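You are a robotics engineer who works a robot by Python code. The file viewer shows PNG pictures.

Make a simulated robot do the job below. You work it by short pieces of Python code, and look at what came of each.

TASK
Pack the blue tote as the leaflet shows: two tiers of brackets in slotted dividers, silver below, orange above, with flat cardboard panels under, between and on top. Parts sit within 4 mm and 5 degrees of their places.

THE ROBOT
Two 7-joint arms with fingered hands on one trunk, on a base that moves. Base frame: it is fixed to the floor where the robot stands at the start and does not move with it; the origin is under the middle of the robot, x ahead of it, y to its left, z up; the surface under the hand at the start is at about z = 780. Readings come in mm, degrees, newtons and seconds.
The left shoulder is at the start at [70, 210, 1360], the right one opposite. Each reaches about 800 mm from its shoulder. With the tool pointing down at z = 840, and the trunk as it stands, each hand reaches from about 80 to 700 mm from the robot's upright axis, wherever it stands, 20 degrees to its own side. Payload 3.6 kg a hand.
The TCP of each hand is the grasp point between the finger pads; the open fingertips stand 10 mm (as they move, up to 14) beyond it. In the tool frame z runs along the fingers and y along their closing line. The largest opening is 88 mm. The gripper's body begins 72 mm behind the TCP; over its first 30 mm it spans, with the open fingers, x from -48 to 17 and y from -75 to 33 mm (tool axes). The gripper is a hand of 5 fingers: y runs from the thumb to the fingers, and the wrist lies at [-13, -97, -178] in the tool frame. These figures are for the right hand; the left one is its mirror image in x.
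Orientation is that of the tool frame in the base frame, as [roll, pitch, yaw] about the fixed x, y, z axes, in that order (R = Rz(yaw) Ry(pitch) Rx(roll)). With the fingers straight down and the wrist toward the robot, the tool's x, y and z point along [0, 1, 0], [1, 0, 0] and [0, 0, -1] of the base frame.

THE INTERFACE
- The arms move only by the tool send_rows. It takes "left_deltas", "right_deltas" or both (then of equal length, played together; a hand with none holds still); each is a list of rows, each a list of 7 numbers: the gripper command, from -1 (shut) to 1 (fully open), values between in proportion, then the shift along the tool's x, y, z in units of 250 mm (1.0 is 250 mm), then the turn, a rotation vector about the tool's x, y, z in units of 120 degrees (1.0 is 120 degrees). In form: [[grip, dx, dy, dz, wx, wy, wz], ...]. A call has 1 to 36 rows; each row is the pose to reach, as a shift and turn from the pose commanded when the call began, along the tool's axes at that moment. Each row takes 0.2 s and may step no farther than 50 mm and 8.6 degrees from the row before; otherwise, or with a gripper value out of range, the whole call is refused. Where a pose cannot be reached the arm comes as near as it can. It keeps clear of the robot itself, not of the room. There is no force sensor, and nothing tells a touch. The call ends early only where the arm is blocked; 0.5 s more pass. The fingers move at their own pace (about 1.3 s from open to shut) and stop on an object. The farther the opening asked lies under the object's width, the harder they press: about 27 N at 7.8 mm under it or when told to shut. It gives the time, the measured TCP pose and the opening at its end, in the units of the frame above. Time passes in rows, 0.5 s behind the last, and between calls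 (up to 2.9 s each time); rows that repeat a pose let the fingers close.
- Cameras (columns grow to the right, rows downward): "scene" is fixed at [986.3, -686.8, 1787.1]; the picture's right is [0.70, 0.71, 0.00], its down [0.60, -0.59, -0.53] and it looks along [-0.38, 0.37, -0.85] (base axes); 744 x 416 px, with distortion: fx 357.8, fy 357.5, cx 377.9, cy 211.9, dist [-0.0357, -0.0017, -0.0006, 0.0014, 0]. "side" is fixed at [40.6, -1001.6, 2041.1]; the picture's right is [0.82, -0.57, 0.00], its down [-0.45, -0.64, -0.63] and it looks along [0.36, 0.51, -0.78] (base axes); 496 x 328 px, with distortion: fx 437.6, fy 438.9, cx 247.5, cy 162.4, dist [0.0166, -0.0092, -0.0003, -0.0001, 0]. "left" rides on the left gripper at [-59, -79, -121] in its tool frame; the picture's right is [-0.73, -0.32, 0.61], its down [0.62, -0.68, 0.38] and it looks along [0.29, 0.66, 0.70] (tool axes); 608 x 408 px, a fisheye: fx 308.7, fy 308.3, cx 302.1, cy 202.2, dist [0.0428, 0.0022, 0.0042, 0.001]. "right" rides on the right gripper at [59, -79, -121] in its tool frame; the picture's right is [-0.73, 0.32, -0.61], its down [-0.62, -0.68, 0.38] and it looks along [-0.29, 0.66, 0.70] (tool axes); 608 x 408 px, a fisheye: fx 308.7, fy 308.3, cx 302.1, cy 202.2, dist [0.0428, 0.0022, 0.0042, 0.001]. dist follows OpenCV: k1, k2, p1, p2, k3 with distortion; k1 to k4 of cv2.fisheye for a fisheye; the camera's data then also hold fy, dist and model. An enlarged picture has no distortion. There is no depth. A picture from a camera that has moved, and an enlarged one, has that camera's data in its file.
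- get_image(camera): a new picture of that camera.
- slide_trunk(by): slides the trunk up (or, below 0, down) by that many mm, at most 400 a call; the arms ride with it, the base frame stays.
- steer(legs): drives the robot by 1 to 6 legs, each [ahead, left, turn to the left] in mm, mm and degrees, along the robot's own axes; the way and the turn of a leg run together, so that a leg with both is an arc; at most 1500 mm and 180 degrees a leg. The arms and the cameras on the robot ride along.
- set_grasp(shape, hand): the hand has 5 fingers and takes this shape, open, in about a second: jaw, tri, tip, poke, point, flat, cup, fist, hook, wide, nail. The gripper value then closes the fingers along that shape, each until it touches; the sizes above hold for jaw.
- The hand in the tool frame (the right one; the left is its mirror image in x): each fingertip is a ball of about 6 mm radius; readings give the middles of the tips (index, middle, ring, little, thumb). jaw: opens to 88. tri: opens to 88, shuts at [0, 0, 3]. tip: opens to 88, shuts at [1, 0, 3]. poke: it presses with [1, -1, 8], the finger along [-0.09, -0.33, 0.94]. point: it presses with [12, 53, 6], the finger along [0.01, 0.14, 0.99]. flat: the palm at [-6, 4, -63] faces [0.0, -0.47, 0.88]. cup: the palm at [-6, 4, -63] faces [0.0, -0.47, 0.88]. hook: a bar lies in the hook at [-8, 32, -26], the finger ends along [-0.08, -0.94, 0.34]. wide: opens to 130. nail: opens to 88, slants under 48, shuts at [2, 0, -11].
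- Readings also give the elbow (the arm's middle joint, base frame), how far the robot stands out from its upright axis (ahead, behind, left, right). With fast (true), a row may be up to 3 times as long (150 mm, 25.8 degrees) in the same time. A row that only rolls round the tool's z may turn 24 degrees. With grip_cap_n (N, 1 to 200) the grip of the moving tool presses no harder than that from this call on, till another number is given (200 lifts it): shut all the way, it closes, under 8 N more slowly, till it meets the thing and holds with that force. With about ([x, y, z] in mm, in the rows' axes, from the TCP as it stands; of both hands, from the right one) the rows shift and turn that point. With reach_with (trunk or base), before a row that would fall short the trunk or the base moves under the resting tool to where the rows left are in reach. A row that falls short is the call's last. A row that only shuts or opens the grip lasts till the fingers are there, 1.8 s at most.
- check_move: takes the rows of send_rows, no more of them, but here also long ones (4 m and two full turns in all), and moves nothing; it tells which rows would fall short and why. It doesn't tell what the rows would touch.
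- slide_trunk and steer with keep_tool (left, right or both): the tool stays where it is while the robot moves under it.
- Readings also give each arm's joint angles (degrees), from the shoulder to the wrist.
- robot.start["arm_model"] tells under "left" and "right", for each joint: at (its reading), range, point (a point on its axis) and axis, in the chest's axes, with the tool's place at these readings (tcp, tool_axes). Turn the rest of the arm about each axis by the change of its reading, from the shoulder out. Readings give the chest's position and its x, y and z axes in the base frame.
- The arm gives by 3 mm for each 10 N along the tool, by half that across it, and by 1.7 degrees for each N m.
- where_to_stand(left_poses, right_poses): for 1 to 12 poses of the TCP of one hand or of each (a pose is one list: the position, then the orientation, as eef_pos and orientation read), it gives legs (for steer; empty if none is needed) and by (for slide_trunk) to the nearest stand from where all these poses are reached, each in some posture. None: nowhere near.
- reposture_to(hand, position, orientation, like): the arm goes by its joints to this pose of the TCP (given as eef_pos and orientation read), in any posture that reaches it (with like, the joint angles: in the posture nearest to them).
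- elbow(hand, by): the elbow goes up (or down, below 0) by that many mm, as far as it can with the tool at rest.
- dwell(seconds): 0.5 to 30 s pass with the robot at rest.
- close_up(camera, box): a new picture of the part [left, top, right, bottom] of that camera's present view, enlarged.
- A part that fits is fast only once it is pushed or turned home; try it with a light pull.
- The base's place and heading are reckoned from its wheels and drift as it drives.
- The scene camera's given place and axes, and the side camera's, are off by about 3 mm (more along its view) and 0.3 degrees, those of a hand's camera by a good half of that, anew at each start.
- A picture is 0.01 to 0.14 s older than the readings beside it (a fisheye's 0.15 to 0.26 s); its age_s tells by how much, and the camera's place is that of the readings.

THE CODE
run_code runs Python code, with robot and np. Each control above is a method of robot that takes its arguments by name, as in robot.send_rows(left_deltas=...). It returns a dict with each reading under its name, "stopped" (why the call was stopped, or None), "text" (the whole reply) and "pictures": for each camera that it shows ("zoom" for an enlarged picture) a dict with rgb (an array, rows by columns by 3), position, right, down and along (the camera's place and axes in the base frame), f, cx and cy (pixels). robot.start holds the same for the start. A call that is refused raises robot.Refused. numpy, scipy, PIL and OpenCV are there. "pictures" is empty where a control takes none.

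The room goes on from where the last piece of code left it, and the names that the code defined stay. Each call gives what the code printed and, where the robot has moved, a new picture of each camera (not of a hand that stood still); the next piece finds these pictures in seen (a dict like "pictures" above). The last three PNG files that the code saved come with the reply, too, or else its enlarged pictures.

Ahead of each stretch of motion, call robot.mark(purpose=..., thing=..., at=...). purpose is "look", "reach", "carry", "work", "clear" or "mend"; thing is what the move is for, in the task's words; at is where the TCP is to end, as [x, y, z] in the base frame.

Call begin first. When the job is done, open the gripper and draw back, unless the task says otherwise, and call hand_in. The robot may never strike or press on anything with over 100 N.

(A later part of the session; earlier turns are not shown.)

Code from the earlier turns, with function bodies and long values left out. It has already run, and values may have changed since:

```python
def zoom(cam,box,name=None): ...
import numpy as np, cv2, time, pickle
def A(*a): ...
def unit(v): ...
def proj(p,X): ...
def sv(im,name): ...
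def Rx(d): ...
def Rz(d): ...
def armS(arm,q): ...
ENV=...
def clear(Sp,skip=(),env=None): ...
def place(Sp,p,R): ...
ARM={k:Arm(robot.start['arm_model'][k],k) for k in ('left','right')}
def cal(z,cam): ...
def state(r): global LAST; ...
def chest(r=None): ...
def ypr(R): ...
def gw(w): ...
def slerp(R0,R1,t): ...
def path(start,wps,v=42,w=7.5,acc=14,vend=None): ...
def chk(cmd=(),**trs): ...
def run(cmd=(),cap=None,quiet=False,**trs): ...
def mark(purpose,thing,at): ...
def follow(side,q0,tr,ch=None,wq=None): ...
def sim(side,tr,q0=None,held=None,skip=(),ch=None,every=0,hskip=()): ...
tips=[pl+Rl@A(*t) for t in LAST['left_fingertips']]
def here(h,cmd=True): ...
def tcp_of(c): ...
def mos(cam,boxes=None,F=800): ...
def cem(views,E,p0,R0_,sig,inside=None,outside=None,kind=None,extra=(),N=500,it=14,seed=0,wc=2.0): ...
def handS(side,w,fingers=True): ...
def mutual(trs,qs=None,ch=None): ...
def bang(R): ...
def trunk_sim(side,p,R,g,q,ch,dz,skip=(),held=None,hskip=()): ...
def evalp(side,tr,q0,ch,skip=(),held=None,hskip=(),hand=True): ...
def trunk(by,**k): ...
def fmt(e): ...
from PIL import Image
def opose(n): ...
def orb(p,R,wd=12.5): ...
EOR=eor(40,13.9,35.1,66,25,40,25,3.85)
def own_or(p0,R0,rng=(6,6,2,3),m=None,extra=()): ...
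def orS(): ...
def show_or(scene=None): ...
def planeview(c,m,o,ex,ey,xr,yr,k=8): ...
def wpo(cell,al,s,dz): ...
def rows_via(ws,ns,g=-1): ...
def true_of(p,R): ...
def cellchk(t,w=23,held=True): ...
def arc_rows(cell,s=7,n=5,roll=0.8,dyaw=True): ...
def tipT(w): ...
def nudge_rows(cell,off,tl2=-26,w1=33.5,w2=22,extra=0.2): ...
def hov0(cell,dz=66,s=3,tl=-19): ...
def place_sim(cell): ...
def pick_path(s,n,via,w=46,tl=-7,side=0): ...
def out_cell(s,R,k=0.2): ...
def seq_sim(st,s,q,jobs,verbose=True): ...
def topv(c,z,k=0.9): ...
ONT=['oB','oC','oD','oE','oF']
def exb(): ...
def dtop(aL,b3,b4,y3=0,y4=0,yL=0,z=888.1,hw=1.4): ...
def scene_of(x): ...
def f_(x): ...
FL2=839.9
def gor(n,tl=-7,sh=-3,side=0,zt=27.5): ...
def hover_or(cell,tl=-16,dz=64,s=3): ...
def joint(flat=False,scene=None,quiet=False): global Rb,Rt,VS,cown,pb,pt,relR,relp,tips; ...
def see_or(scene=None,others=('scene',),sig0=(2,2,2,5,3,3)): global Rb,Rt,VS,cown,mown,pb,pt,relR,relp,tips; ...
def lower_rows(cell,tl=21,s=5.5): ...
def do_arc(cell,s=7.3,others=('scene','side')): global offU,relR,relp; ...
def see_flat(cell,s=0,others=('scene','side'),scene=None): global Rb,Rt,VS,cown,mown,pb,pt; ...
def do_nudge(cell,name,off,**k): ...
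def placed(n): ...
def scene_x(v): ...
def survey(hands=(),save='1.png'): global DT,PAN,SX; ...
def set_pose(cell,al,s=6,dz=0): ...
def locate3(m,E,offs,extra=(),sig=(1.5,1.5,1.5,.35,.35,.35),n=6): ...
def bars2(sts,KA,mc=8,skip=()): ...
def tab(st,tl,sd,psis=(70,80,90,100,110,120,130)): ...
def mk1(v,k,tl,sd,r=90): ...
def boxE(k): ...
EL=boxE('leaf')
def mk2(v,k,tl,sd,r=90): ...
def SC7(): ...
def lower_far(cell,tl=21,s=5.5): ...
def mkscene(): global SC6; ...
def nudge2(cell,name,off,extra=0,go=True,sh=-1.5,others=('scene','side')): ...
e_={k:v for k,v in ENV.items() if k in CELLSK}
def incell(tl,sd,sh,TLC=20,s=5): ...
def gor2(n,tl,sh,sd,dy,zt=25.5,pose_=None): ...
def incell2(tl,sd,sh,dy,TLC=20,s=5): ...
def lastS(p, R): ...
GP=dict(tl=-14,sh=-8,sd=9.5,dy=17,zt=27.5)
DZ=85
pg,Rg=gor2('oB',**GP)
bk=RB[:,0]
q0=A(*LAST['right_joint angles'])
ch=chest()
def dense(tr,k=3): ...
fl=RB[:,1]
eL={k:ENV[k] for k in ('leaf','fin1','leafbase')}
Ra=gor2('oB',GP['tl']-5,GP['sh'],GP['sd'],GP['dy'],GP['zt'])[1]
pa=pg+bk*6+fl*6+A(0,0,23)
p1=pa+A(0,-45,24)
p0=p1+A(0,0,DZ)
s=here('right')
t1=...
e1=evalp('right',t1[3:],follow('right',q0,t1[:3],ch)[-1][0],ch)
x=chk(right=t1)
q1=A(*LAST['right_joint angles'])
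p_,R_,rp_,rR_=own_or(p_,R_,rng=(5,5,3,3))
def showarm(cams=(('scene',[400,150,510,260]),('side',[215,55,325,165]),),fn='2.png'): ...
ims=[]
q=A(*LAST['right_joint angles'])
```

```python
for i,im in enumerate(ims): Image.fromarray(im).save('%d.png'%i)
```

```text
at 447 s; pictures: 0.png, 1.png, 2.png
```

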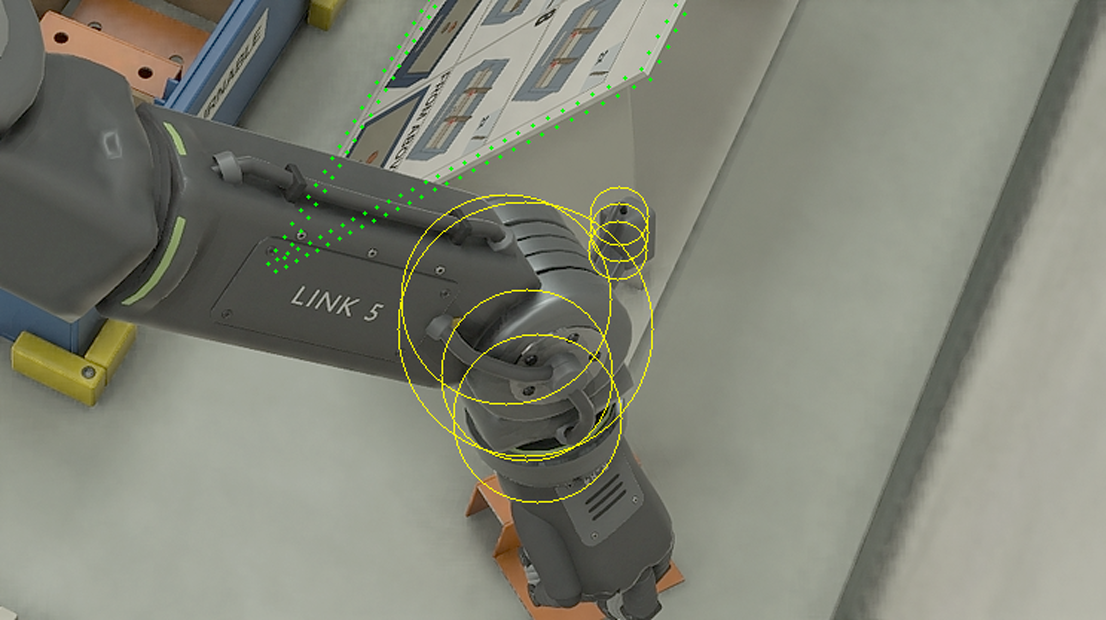

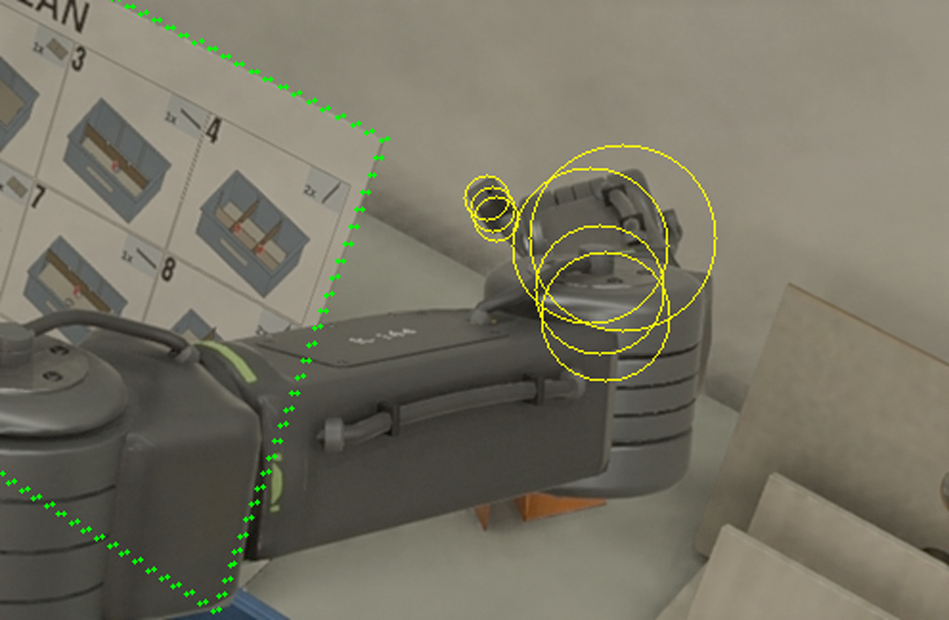

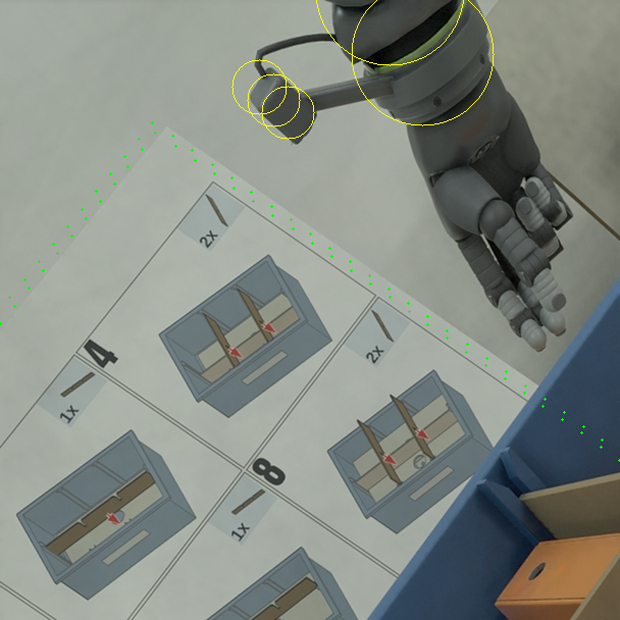

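```python
def cylP(q,ch,j=5,r=37,h=(-45,45)):
    P_,R_,pts,ax=ARM['right'].fk(q); c=ch[1]@pts[j]+ch[0]; a_=ch[1]@ax[j]; u=unit(np.cross(a_,A(0,0,1.))); v=np.cross(a_,u); th=np.linspace(0,2*np.pi,40)
    wc=place(armS(ARM['right'],q),*ch)[-1,:3]; c=c+a_*((wc-c)@a_)
    return np.array([c+a_*hh+r*(np.cos(t_)*u+np.sin(t_)*v) for hh in h for t_ in th]),c,a_
Pc,c,a_=cylP(q,chest()); print(c,a_,place(armS(ARM['right'],q),*chest())[-3:].round(0))
ims=[]
for cam,box in (('scene',[430,175,500,245]),('side',[265,70,335,140])):
    z0=zoom(cam,box); z=cal(z0,cam); im=(255*(np.array(z0['rgb'])/255.)**0.65).astype(np.uint8).copy()
    for i,(u,v) in enumerate(proj(z,Pc)): cv2.circle(im,(int(round(u)),int(round(v))),1,(0,255,0) if i<40 else (255,0,0),-1)
    ims.append(cv2.resize(im,None,fx=620/im.shape[0],fy=620/im.shape[0],interpolation=cv2.INTER_CUBIC))
for i,im in enumerate(ims): Image.fromarray(im).save('%d.png'%i)
pg,Rg=gor2('oB',**GP,pose_=(p_,R_)); pa=pg+bk*6+fl*6+A(0,0,23); t2=path(here('right'),[dict(p=pa,R=Ra,v=18,r=10),dict(p=pg,R=Rg,v=10)]); o=follow('right',q,t2,chest())
for x,(p,R,g) in zip(o,t2):
    Pc=cylP(x[0],chest())[0]; print(p.round(0),clear(np.c_[Pc,np.zeros(len(Pc))],env=eL),clear(place(armS(ARM['right'],x[0]),*chest()),env=eL),clear(place(handS('right',56),p,R),env=eL),x[0].round(0))
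```

```text
[ 323.03 -196.82 1056.51] [ 0.7  -0.68  0.23] [[ 298. -172. 1048.   50.]
 [ 310. -185. 1052.   50.]
 [ 323. -197. 1057.   50.]]
[ 359. -145.  848.] (84.2, 'leaf') (67.4, 'leaf') (40.1, 'leaf') [  65.   33. -101.   49.   74.  -42.   69.]
[ 358. -130.  839.] (68.7, 'leaf') (51.9, 'leaf') (29.0, 'leaf') [  64.   30. -101.   46.   74.  -41.   69.]
[ 357. -115.  831.] (53.6, 'leaf') (36.6, 'leaf') (21.6, 'leaf') [  63.   27. -101.   43.   74.  -41.   69.]
[ 357. -108.  820.] (44.4, 'leaf') (28.4, 'leaf') (19.1, 'leaf') [  62.   25. -102.   41.   71.  -39.   73.]
[ 356. -105.  812.] (39.5, 'leaf') (24.5, 'leaf') (18.3, 'leaf') [  61.   24. -103.   40.   68.  -37.   76.]
[ 356. -103.  806.] (36.0, 'leaf') (21.7, 'leaf') (18.3, 'leaf') [  61.   23. -104.   40.   66.  -36.   78.]
at 447 s; pictures: 0.png, 1.png
```

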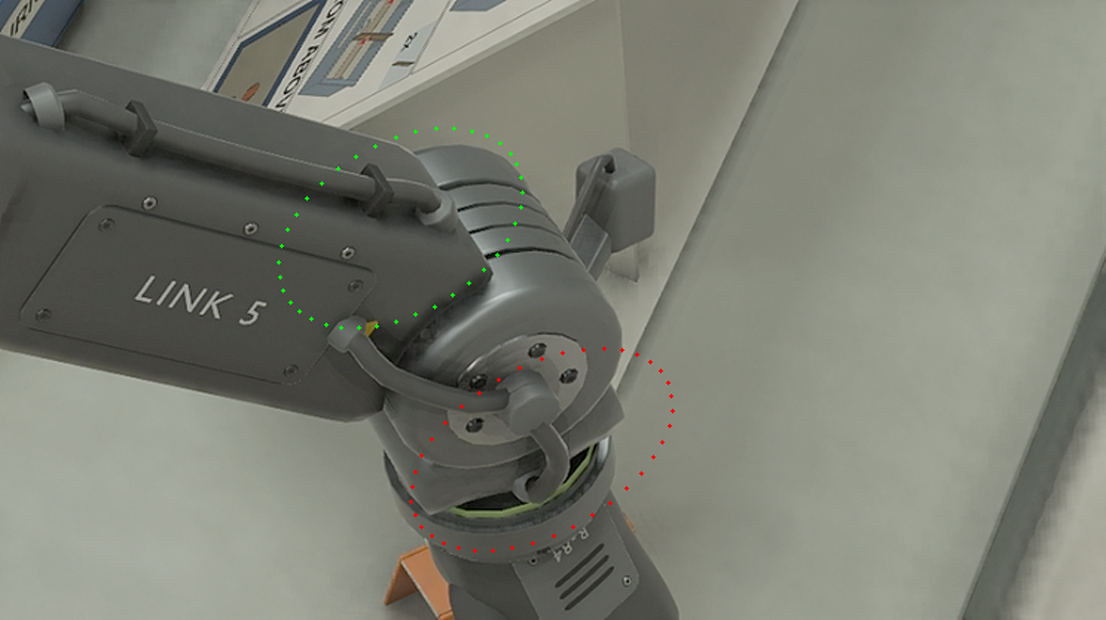

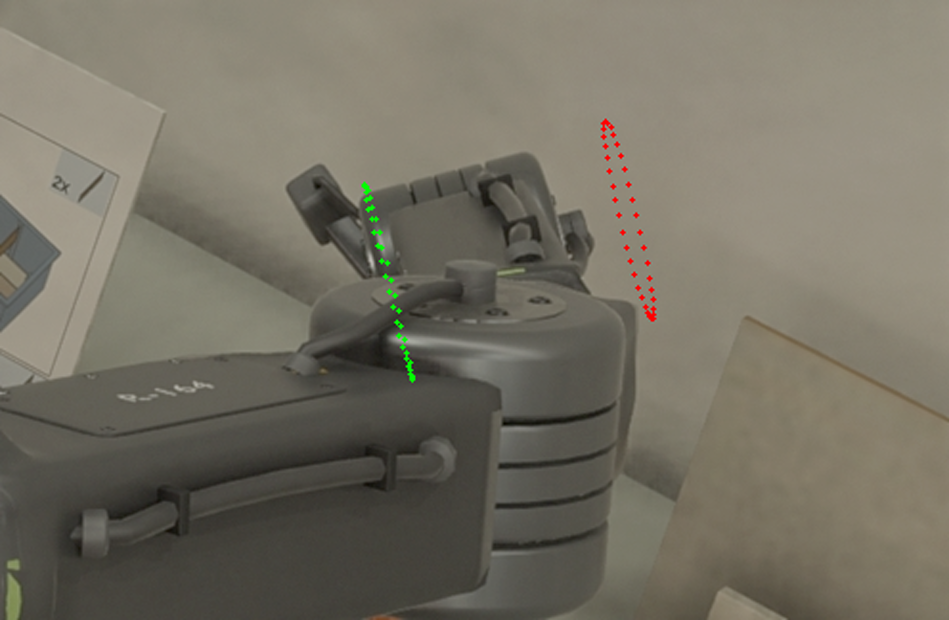

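```python
x=chk(right=t2); assert 'every row is in reach' in x['text']
mark('reach','sixth orange bracket',pg); r=run(cmd=('right',),right=t2); p_,R_,rp_,rR_=own_or(p_,R_,rng=(5,5,3,3))
ims=[]
for cam,box in (('scene',[420,160,510,250]),('left',[190,0,310,120])):
    z0=zoom(cam,box); im=(255*(np.array(z0['rgb'])/255.)**0.65).astype(np.uint8).copy(); ims.append(cv2.resize(im,None,fx=620/im.shape[0],fy=620/im.shape[0],interpolation=cv2.INTER_CUBIC))
Image.fromarray(np.hstack(ims)).save('1.png')
```

```text
check(6 rows): every row is in reach
t 448.7 stopped None stand [-311.7  -57.3   18.2 1319.5]
  right [ 356.2 -102.9  807.1] [-18.2 -14.1   9.8] w 53.5 q [  61.   25. -102.   44.   63.  -37.   81.] psi 104
   err [ 0.6 -0.   0.8] [ 0.31  0.   -0.09]
grid [74, 72, 58, 58]
scores [70, 69, 62, 50] fit [-0.04 -0.03  0.08  0.01  0.07  0.  ] sd [0.09 0.12 0.3  0.13 0.17 0.12] n [87] inl 0.84 med 0.28
[ 349.9 -108.3  779.2] [-124.7   -0.    -2.1] TCP in bracket [-8.7  1.7 26.8] [106.  -14.6   7.4] tips [[-24.4, 30.4, 16.3], [-10.7, 33.1, 14.7], [0.2, -31.0, 33.6]]
at 449 s; pictures: scene, right, side, 0.png, 1.png
```

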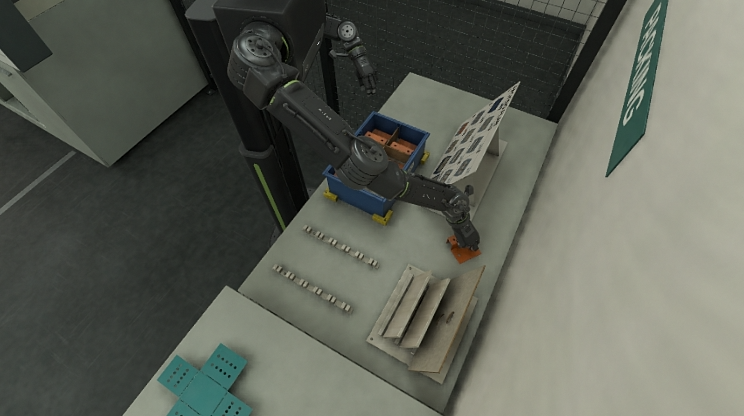

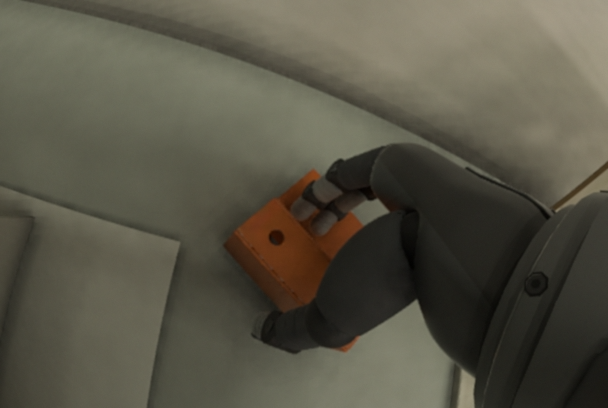

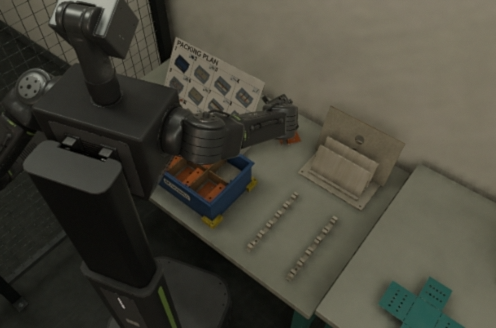

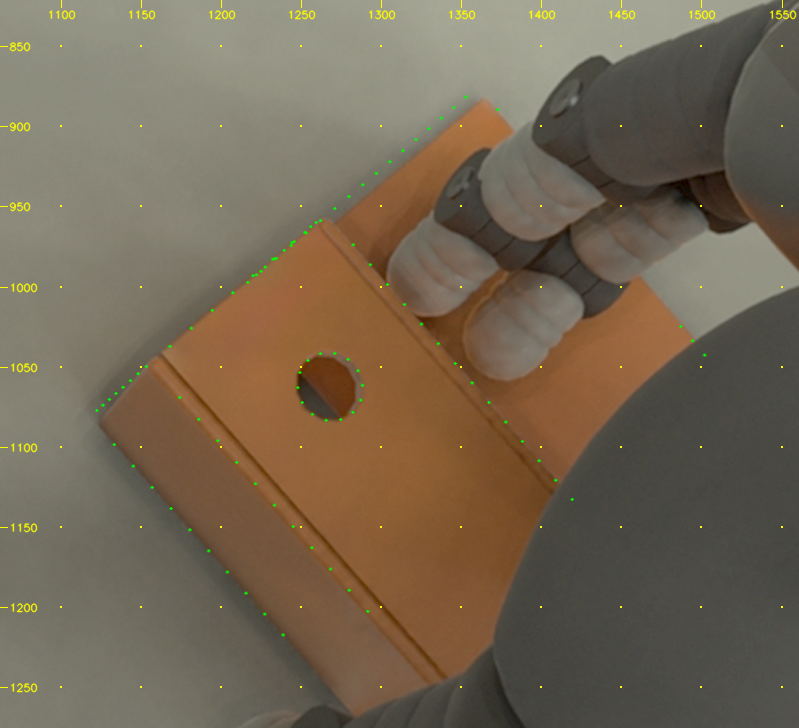

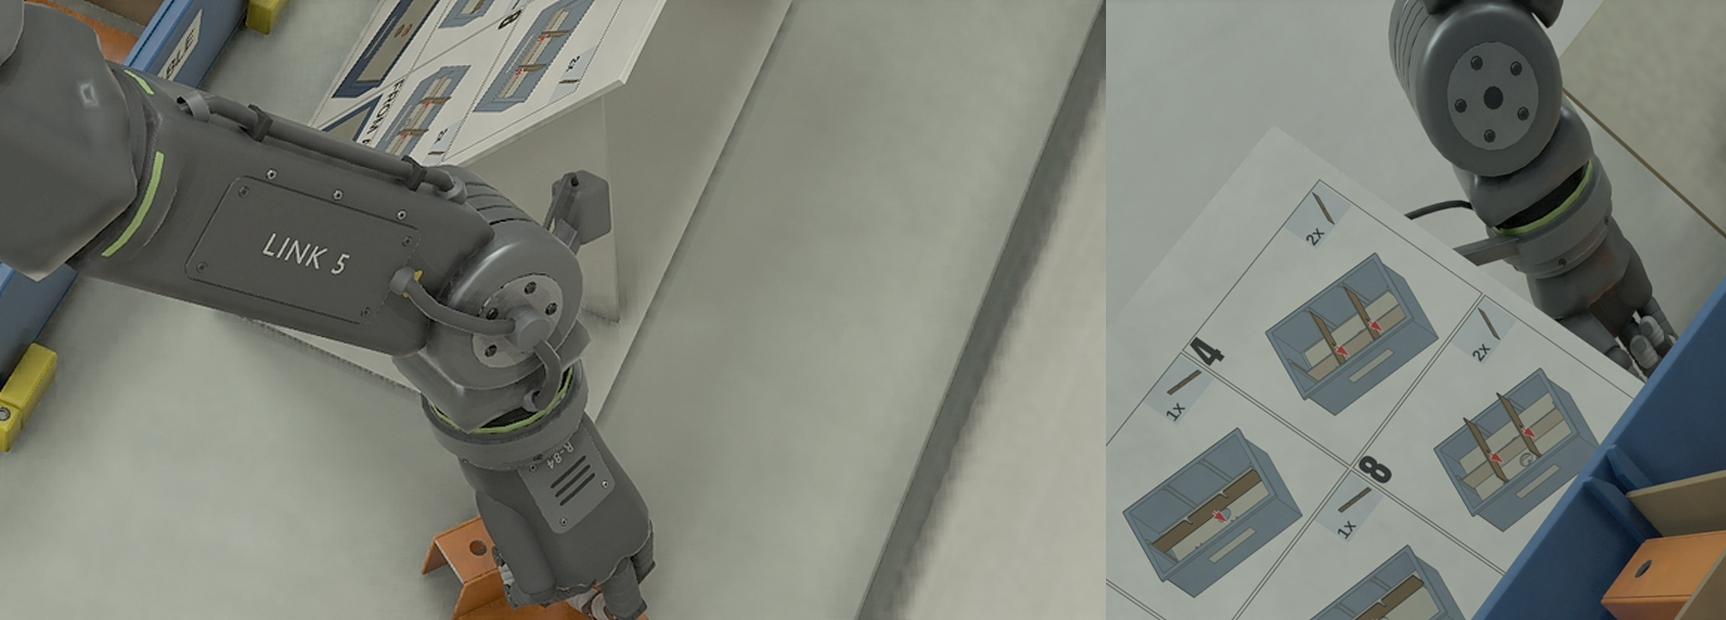

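```python
pg=pg+A(0.4,-0.2,-1.8); r=run(cmd=('right',),right=[(pg,Rg,gw(50)),(pg,Rg,-1)],cap=9)
m=mos('right'); c=cal(m,'right'); ptc,Rtc=tcp_of(c)
p,R=cem([(c,m)],EOR,A(p_[0],p_[1],780.5),Rz(bang(R_)[0]+6),(3,3,2,3,3,7),extra=[orb(p_,R_,11)],N=900); pb,Rb,relp,relR=own_or(p,R,rng=(2,2,1,1.5),m=m)
```

```text
t 450.5 stopped None stand [-311.7  -57.3   18.2 1319.5]
  right [ 355.8 -103.3  803.3] [-18.2 -14.1   9.8] w 28.5 q [  60.   24. -102.   42.   64.  -37.   80.] psi 104
   err [-0.2 -0.2 -1.2] [ 0.31  0.   -0.09]
grid [82, 75, 70, 66]
scores [78, 78, 53, 50] fit [-0.    0.01 -0.03 -0.    0.01 -0.01] sd [0.07 0.07 0.21 0.12 0.13 0.06] n [88] inl 0.92 med 0.17
[ 346.9 -108.   780.7] [-124.1   -0.1   -0.1] TCP in bracket [-9.3  4.7 23.7] [105.9 -13.9   9.4] tips [[-21.8, 21.8, 16.8], [-7.1, 20.5, 16.1], [-3.5, -17.2, 27.4]]
at 450 s; pictures: scene, right, side, 0.png
```

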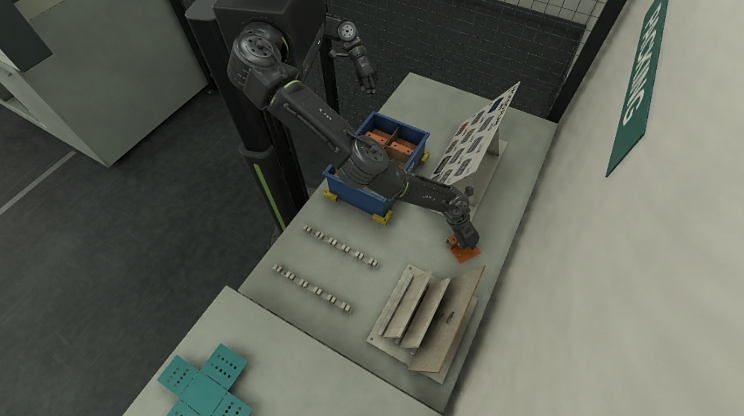

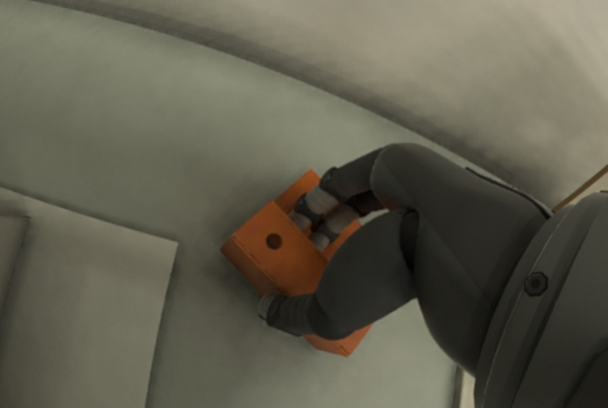

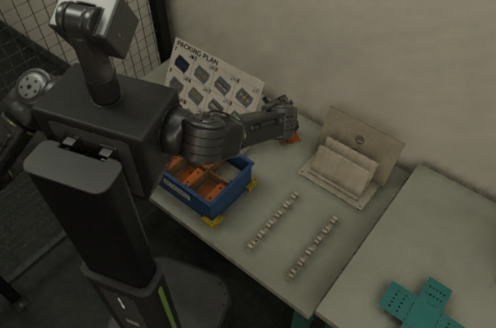

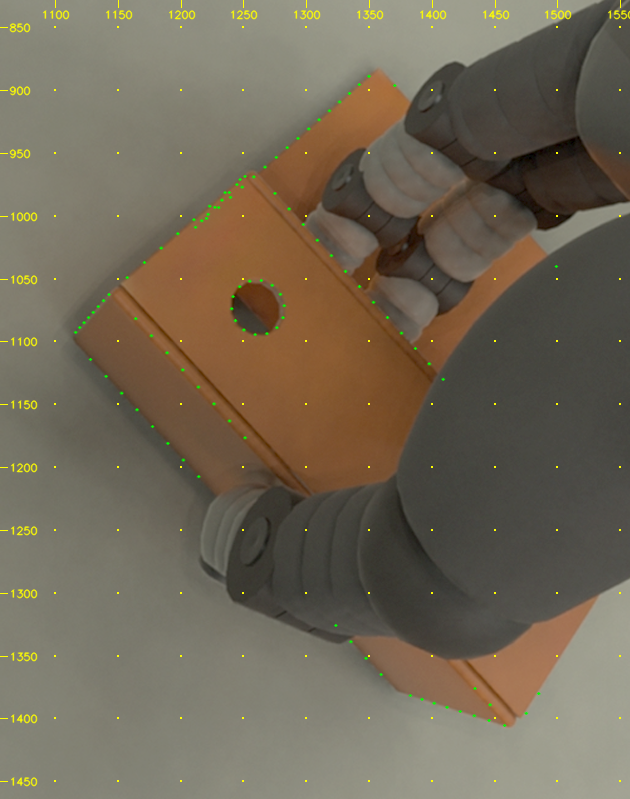

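```python
ENV.pop('oB',None); ENV.pop('oBf',None)
if 'oB' in ONT: ONT.remove('oB')
held=place(orS(),relp,relR); s=(*here('right')[:2],-1); Rb1=gor2('oB',GP['tl']-3,GP['sh'],GP['sd'],GP['dy'],GP['zt'])[1]
t3=path(s,[dict(p=pg+A(5,-6,16),R=slerp(Rg,Rb1,0.6),v=10,r=8),dict(p=pg+A(2,-48,42),R=Rb1,v=18)],w=5,acc=8)
sim('right',t3,held=held,every=1,skip=('table',),hskip=('table',)); d=dense([s]+t3); hc=min(clear(place(handS('right',28),p,R),env=eL)[0] for p,R,g in d); print(hc); x=chk(right=t3); assert hc>15 and 'every row is in reach' in x['text']
cell=(50.4,-100.6); mark('carry','sixth orange bracket',set_pose(cell,0,3,0)[0]+relR.T@(-relp)); r=run(cmd=('right',),right=t3)
m=mos('right'); c=cal(m,'right'); ptc,Rtc=tcp_of(c)
p,R=cem([(c,m)],EOR,ptc+Rtc@relp,Rtc@relR,(3,3,3,6,4,6),extra=[orb(ptc+Rtc@relp,Rtc@relR,11)],N=1200); pb,Rb,relp,relR=own_or(p,R,rng=(2,2,1,1.5),m=m)
```

```text
right 6 rows arm (24.2, 'leaf')@0 self (153.7, 'chest')@0 hand (19.6, 'leaf')@0 held (19.1, 'pan3')@5 short 0.1 psi [103, 103, 103, 104, 104, 104] end [  64.   35. -101.   53.   69.  -41.   73.]
    0 [ 358. -105.  811.] ((24.2, 'leaf'), (153.7, 'chest'), (19.6, 'leaf'), (27.3, 'leafbase')) [  61.   24. -101.   40.   66.  -37.   76.]
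    1 [ 360. -109.  818.] ((28.1, 'leaf'), (156.7, 'chest'), (20.0, 'leaf'), (33.0, 'leafbase')) [  61.   25. -101.   41.   68.  -38.   74.]
    2 [ 360. -120.  827.] ((39.4, 'leaf'), (163.7, 'chest'), (21.7, 'leaf'), (46.0, 'leafbase')) [  62.   28. -101.   44.   68.  -39.   74.]
    3 [ 359. -134.  836.] ((54.9, 'leaf'), (171.8, 'chest'), (29.0, 'leaf'), (34.6, 'pan3')) [  63.   31. -101.   48.   68.  -40.   74.]
    4 [ 358. -146.  843.] ((67.0, 'leaf'), (177.6, 'chest'), (37.5, 'leaf'), (23.6, 'pan3')) [  64.   34. -101.   51.   69.  -41.   74.]
    5 [ 358. -151.  846.] ((72.5, 'leaf'), (180.0, 'chest'), (41.0, 'pan3'), (19.1, 'pan3')) [  64.   35. -101.   53.   69.  -41.   73.]
19.5
check(6 rows): every row is in reach
t 452.1 stopped None stand [-311.7  -57.3   18.2 1319.2]
  right [ 359.  -151.5  846.6] [-18.3 -17.1   9.2] w 25.5 q [  66.   36. -102.   54.   69.  -41.   75.] psi 106
   err [ 0.9 -0.4  0.1] [-0.23  0.17  0.07]
grid [96, 96, 78, 71]
scores [93, 93, 69, 59] fit [-0.    0.01 -0.04 -0.    0.03 -0.01] sd [0.06 0.08 0.18 0.09 0.12 0.06] n [105] inl 0.92 med 0.24
[ 348.8 -153.6  821.7] [-120.9   -8.7   -3.6] TCP in bracket [-8.4  2.9 25. ] [101.1  -9.2   4.1] tips [[-19.3, 19.0, 20.1], [-4.0, 20.1, 18.6], [-4.5, -16.2, 26.1]]
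at 452 s; pictures: scene, right, side, 0.png
```

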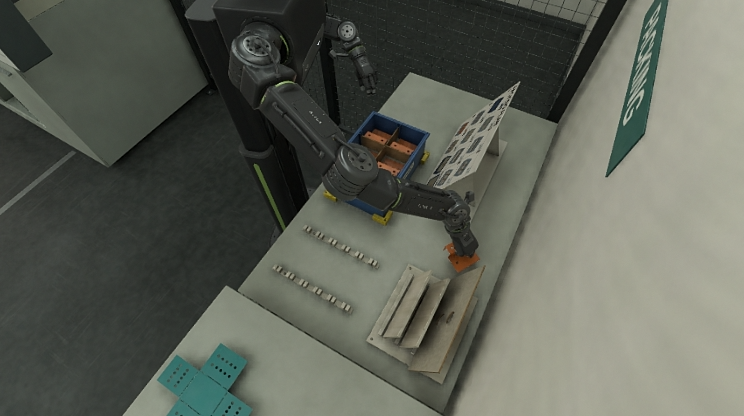

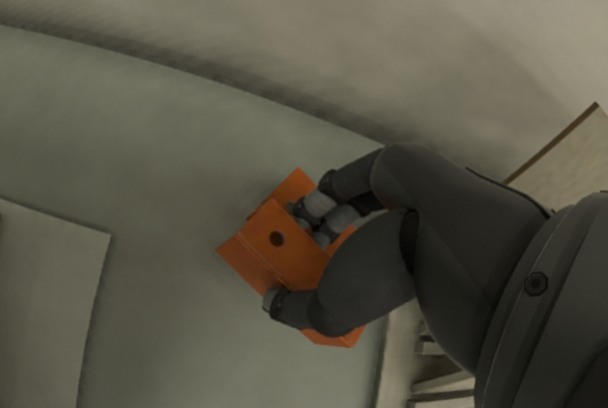

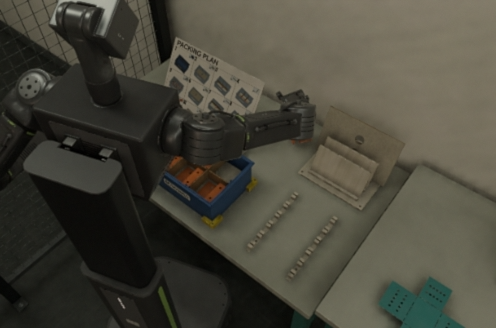

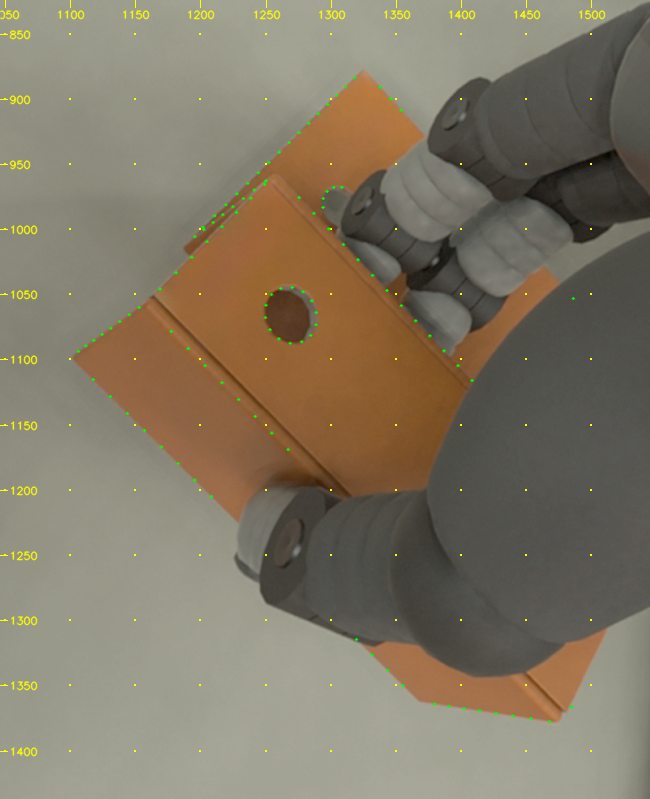

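```python
held=place(orS(),relp,relR); s=(*here('right')[:2],-1); ph,Rh=hover_or(cell,dz=72,s=2); print(ph,ypr(Rh))
t4=path(s,[dict(p=s[0]+A(-45,0,40),R=slerp(s[1],Rh,0.08),r=40),dict(p=A(200,-155,960),R=slerp(s[1],Rh,0.5),r=70),dict(p=ph+A(22,-4,12),R=slerp(s[1],Rh,0.95),r=20),dict(p=ph,R=Rh)],w=6.5,acc=10)
sim('right',t4,held=held,every=2); x=chk(right=t4); mutual({'right':t4,'left':[here('left')]})
```

```text
[  41.95 -118.    946.46] [101.43 -15.87   5.44]
right 22 rows arm (76.0, 'leaf')@0 self (170.1, 'chest')@21 hand (39.8, 'leaf')@0 held (13.8, 'rib2')@21 short 0.0 psi [106, 106, 106, 105, 104, 104, 104, 104] end [  80.   59. -117.  126.   74.  -46.  -13.]
    0 [ 351. -151.  853.] ((76.0, 'leaf'), (184.9, 'chest'), (39.8, 'leaf'), (24.1, 'pan3')) [  66.   37. -103.   57.   68.  -41.   75.]
    2 [ 318. -151.  881.] ((97.5, 'leaf'), (201.2, 'chest'), (51.7, 'leaf'), (46.4, 'pan3')) [  70.   46. -105.   74.   63.  -43.   77.]
    4 [ 286. -152.  904.] ((124.2, 'leaf'), (212.0, 'chest'), (86.0, 'leaf'), (72.7, 'pan3')) [  73.   52. -106.   85.   63.  -42.   68.]
    6 [ 257. -153.  923.] ((146.7, 'leaf'), (219.3, 'chest'), (89.5, 'leaf'), (77.1, 'leaf')) [  75.   57. -108.   93.   65.  -41.   56.]
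    8 [ 228. -154.  942.] ((166.9, 'leaf'), (225.0, 'chest'), (83.7, 'leaf'), (65.8, 'leaf')) [  78.   61. -109.  100.   69.  -41.   42.]
    10 [ 198. -153.  956.] ((182.1, 'leaf'), (228.9, 'chest'), (90.6, 'leaf'), (51.8, 'leaf')) [  80.   64. -110.  107.   73.  -42.   28.]
    12 [ 166. -147.  960.] ((188.3, 'leaf'), (230.1, 'chest'), (67.6, 'toteF'), (41.4, 'toteF')) [  81.   65. -111.  111.   75.  -42.   17.]
    14 [ 133. -139.  959.] ((192.1, 'leaf'), (229.9, 'chest'), (50.1, 'toteF'), (31.8, 'toteF')) [  81.   64. -112.  116.   77.  -43.    7.]
    16 [ 101. -131.  959.] ((197.2, 'leaf'), (217.1, 'chest'), (45.9, 'toteF'), (25.7, 'toteF')) [  81.   63. -114.  120.   77.  -44.   -3.]
    18 [  70. -123.  958.] ((200.2, 'toteR'), (192.7, 'chest'), (50.5, 'toteF'), (24.8, 'toteF')) [  82.   62. -115.  124.   77.  -46.  -10.]
    20 [  46. -119.  949.] ((190.5, 'toteF'), (173.7, 'chest'), (46.3, 'toteR'), (15.7, 'rib2')) [  80.   60. -117.  126.   74.  -46.  -12.]
check(22 rows): every row is in reach
arms apart 311 @0 [310, 310, 310, 310, 310, 310, 310, 310, 310, 310, 310]
at 452 s; pictures: scene, side
```

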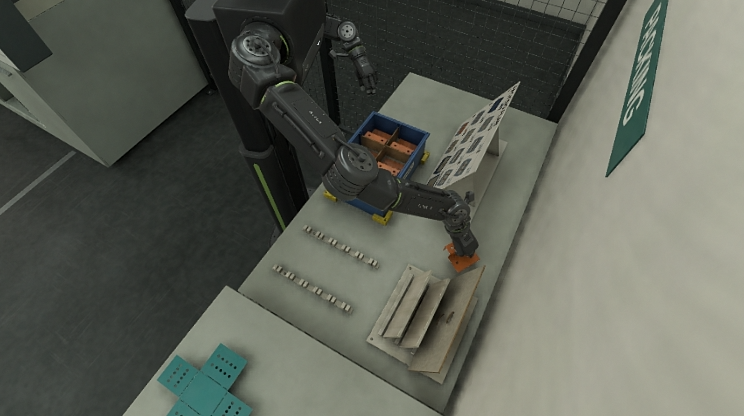

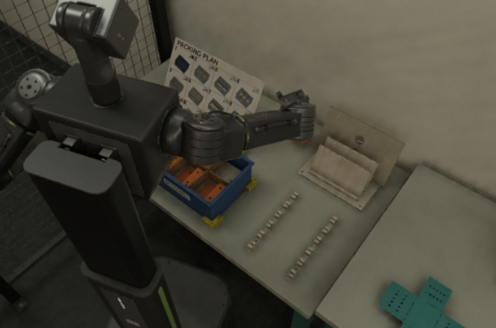

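```python
r=run(cmd=('right',),right=t4); see_or(others=('scene','side'),sig0=(2,2,2,5,4,5))
```

```text
t 456.9 stopped None stand [-311.7  -57.3   18.2 1320.8]
  right [  43.5 -118.2  946.5] [101.5 -15.7   5.6] w 25.8 q [  78.   59. -116.  126.   73.  -46.  -13.] psi 104
   err [ 1.5 -0.2 -0. ] [0.11 0.19 0.  ]
scores [85, 85, 85, 85, 84, 84] fit [-0.4  -0.24  0.47 -0.05  0.34  0.06] sd [0.06 0.09 0.2  0.1  0.12 0.07] n [107] inl 0.87 med 0.43
cam [ 4.97  1.83  1.72 -0.01 -0.09  0.32] scores [994, 994, 994, 994, 994] of 1273
own centre [ 53.6 -96.5 918.3] [ 0.1 -8.2 -2.5] hand in it [-8.3  3.1 24.8]
joint [-0.2 -0.2 -0.3  0.2  0.2 -0.1 -0.3  0.2  0.1  0.   0.   0.1] [[0.1, -0.1, 0.5], [0.0, -0.4, 0.1]]
 true-cmd [ 4.6  2.2 -0.2] centre [ 53.5 -96.6 918.1] [-0.  -8.  -2.7] edge [[13.3, -57.0, 914.4], [93.3, -57.1, 910.6]] 
 hand in it [-8.3  3.1 24.9] [100.2  -8.4   1.4] tips [[-18.4, 19.0, 19.9], [-3.4, 20.4, 19.0], [-4.6, -16.0, 25.7]]
at 457 s; pictures: scene, right, side, 0.png, 1.png
```

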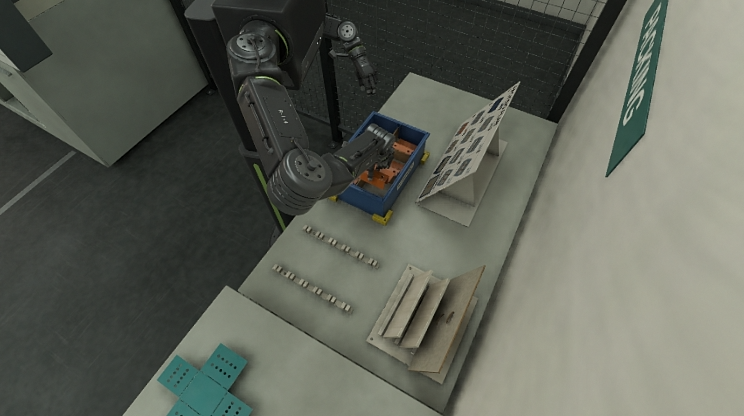

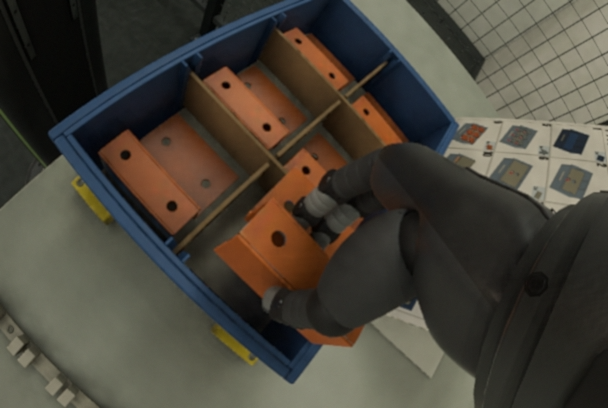

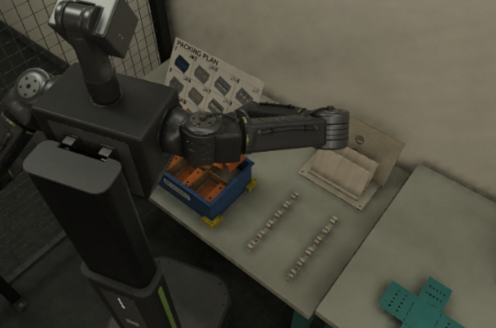

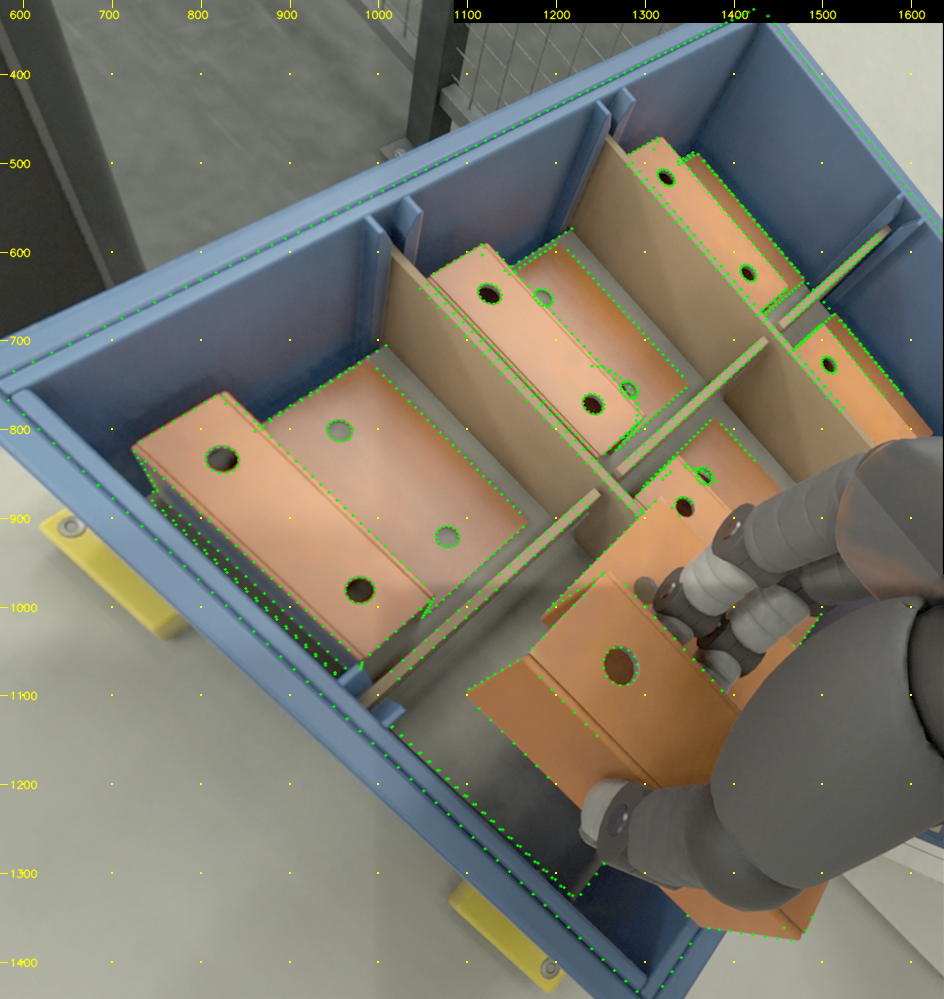

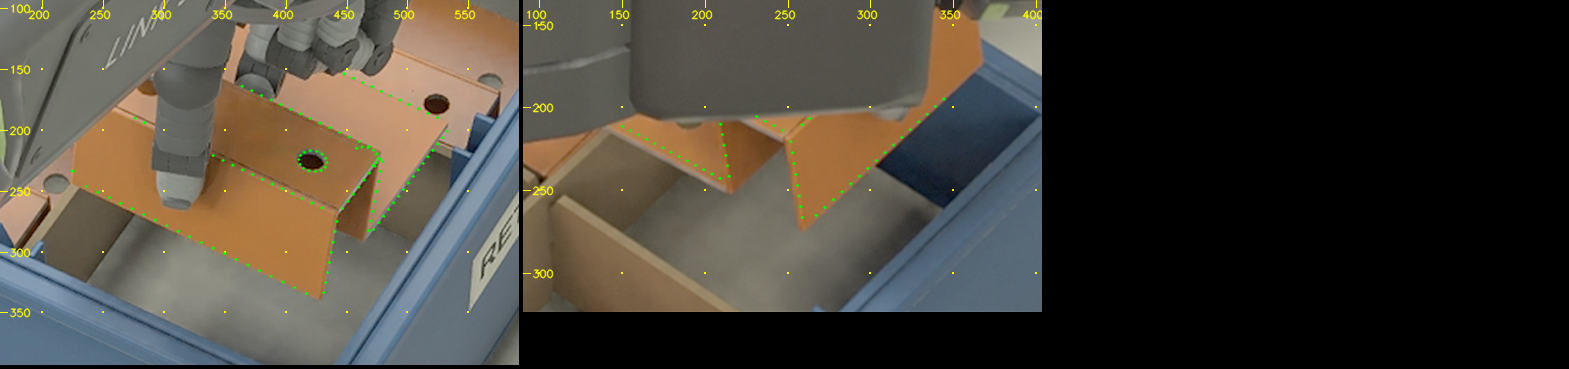

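```python
for tl,s_ in ((21,5.5),(23,5.5),(25,5.5)):
    t=lower_rows(cell,tl=tl,s=s_); print(tl,s_,[x[0].round(1).tolist() for x in t],ypr(t[-1][1]).round(1)); cellchk(t,25.5)
    al=tl+ypr(relR.T)[1]; Rq=Rx(-al)@relR.T; tb=tips[2]; tt=relp+relR@tb; p,R=set_pose(cell,0,6.5,0); pe_=p+R@(tb+A(0,0,0.8))-Rq@tt; print('   end',clear(place(handS('right',27),pe_,Rq),env=e_),'fingers z',[round((pe_+Rq@A(*x))[2]-FL2,1) for x in np.array(LAST['right_fingertips'])[:2]])
sim('right',t)
```

```text
21 5.5 [[37.5, -118.5, 941.0], [37.5, -117.3, 928.8], [37.5, -116.5, 911.9], [37.5, -115.7, 895.0], [37.5, -113.7, 884.0], [37.5, -113.2, 880.8]] [101.  -20.9   3.6]
hand [(38.9, 'toteR'), (28.8, 'toteR'), (16.1, 'toteR'), (11.7, 'toteR'), (8.3, 'S4'), (6.5, 'S4')]
held [(6.4, 'rib2'), (4.0, 'rib2'), (3.8, 'rib2'), (3.7, 'rib2'), (3.6, 'rib2'), (3.6, 'rib2')]
   end (4.3, 'floor') fingers z [np.float64(13.3), np.float64(12.1)]
23 5.5 [[37.5, -118.0, 941.8], [37.5, -116.3, 930.3], [37.5, -115.3, 913.7], [37.5, -114.4, 897.0], [37.5, -112.4, 886.0], [37.5, -111.9, 882.8]] [101.1 -22.8   4. ]
hand [(40.1, 'toteR'), (31.2, 'toteR'), (18.6, 'toteR'), (13.2, 'toteR'), (7.0, 'S4'), (5.0, 'S4')]
held [(6.4, 'rib2'), (3.9, 'rib2'), (3.8, 'rib2'), (3.7, 'rib2'), (3.6, 'rib2'), (3.6, 'rib2')]
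   end (3.1, 'floor') fingers z [np.float64(12.1), np.float64(10.9)]
25 5.5 [[37.5, -117.5, 942.6], [37.5, -115.2, 931.9], [37.5, -114.1, 915.4], [37.5, -113.0, 898.8], [37.5, -111.0, 887.8], [37.5, -110.5, 884.6]] [101.3 -24.8   4.4]
hand [(41.3, 'toteR'), (33.5, 'toteR'), (21.2, 'toteR'), (15.0, 'toteR'), (5.7, 'S4'), (3.5, 'S4')]
held [(6.5, 'rib2'), (3.9, 'rib2'), (3.8, 'rib2'), (3.7, 'rib2'), (3.7, 'rib2'), (3.7, 'rib2')]
   end (1.9, 'floor') fingers z [np.float64(11.0), np.float64(9.7)]
right 6 rows arm (133.7, 'toteF')@5 self (155.5, 'chest')@0 hand (14.8, 'S4')@5 held - short 0.0 psi [102, 102, 103, 103, 103, 104] end [  72.   48. -118.  118.   61.  -49.   -2.]
at 457 s; pictures: none, as the robot has not moved
```

```python
t=lower_rows(cell,tl=21,s=5.5); t=[(p+A(0,0,0.5*i/5),R,g) for i,(p,R,g) in enumerate(t)]; r=run(cmd=('right',),right=t); see_or(others=('scene','side'),sig0=(1.5,1.5,2,3,3,3))
```

```text
t 458.5 stopped None stand [-311.7  -57.3   18.2 1316.3]
  right [  36.9 -113.3  880.8] [100.9 -21.1   3.5] w 26.0 q [  72.   51. -119.  120.   60.  -45.   -2.] psi 105
   err [-0.6 -0.  -0.6] [-0.18 -0.07 -0.05]
scores [86, 86, 85, 85, 85, 85] fit [-0.21 -0.02 -0.07 -0.    0.19 -0.17] sd [0.06 0.08 0.16 0.11 0.12 0.07] n [107] inl 0.83 med 0.35
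cam [ 3.44 -0.52  1.13 -0.05 -0.3  -0.12] scores [636, 636, 636, 636, 636] of 1266
own centre [ 47.8 -94.5 852.6] [ -1.7 -13.1   0.8] hand in it [-7.8  3.2 24.5]
joint [ 0.1  0.2 -1.8  0.1  0.2 -0.2  0.1  0.1  0.   0.  -0.   0. ] [[-0.1, -0.0, 0.4], [0.0, -0.3, 0.2]]
 true-cmd [1.7 2.4 0.2] centre [ 48.  -94.3 850.8] [ -1.8 -13.    0.6] edge [[9.4, -54.1, 841.4], [89.3, -56.6, 842.3]] 
 hand in it [-7.9  2.7 26.2] [102.5  -8.3   1.4] tips [[-18.7, 18.1, 21.3], [-3.8, 20.1, 20.4], [-4.6, -16.6, 28.3]]
at 459 s; pictures: scene, right, side, 0.png, 1.png
```

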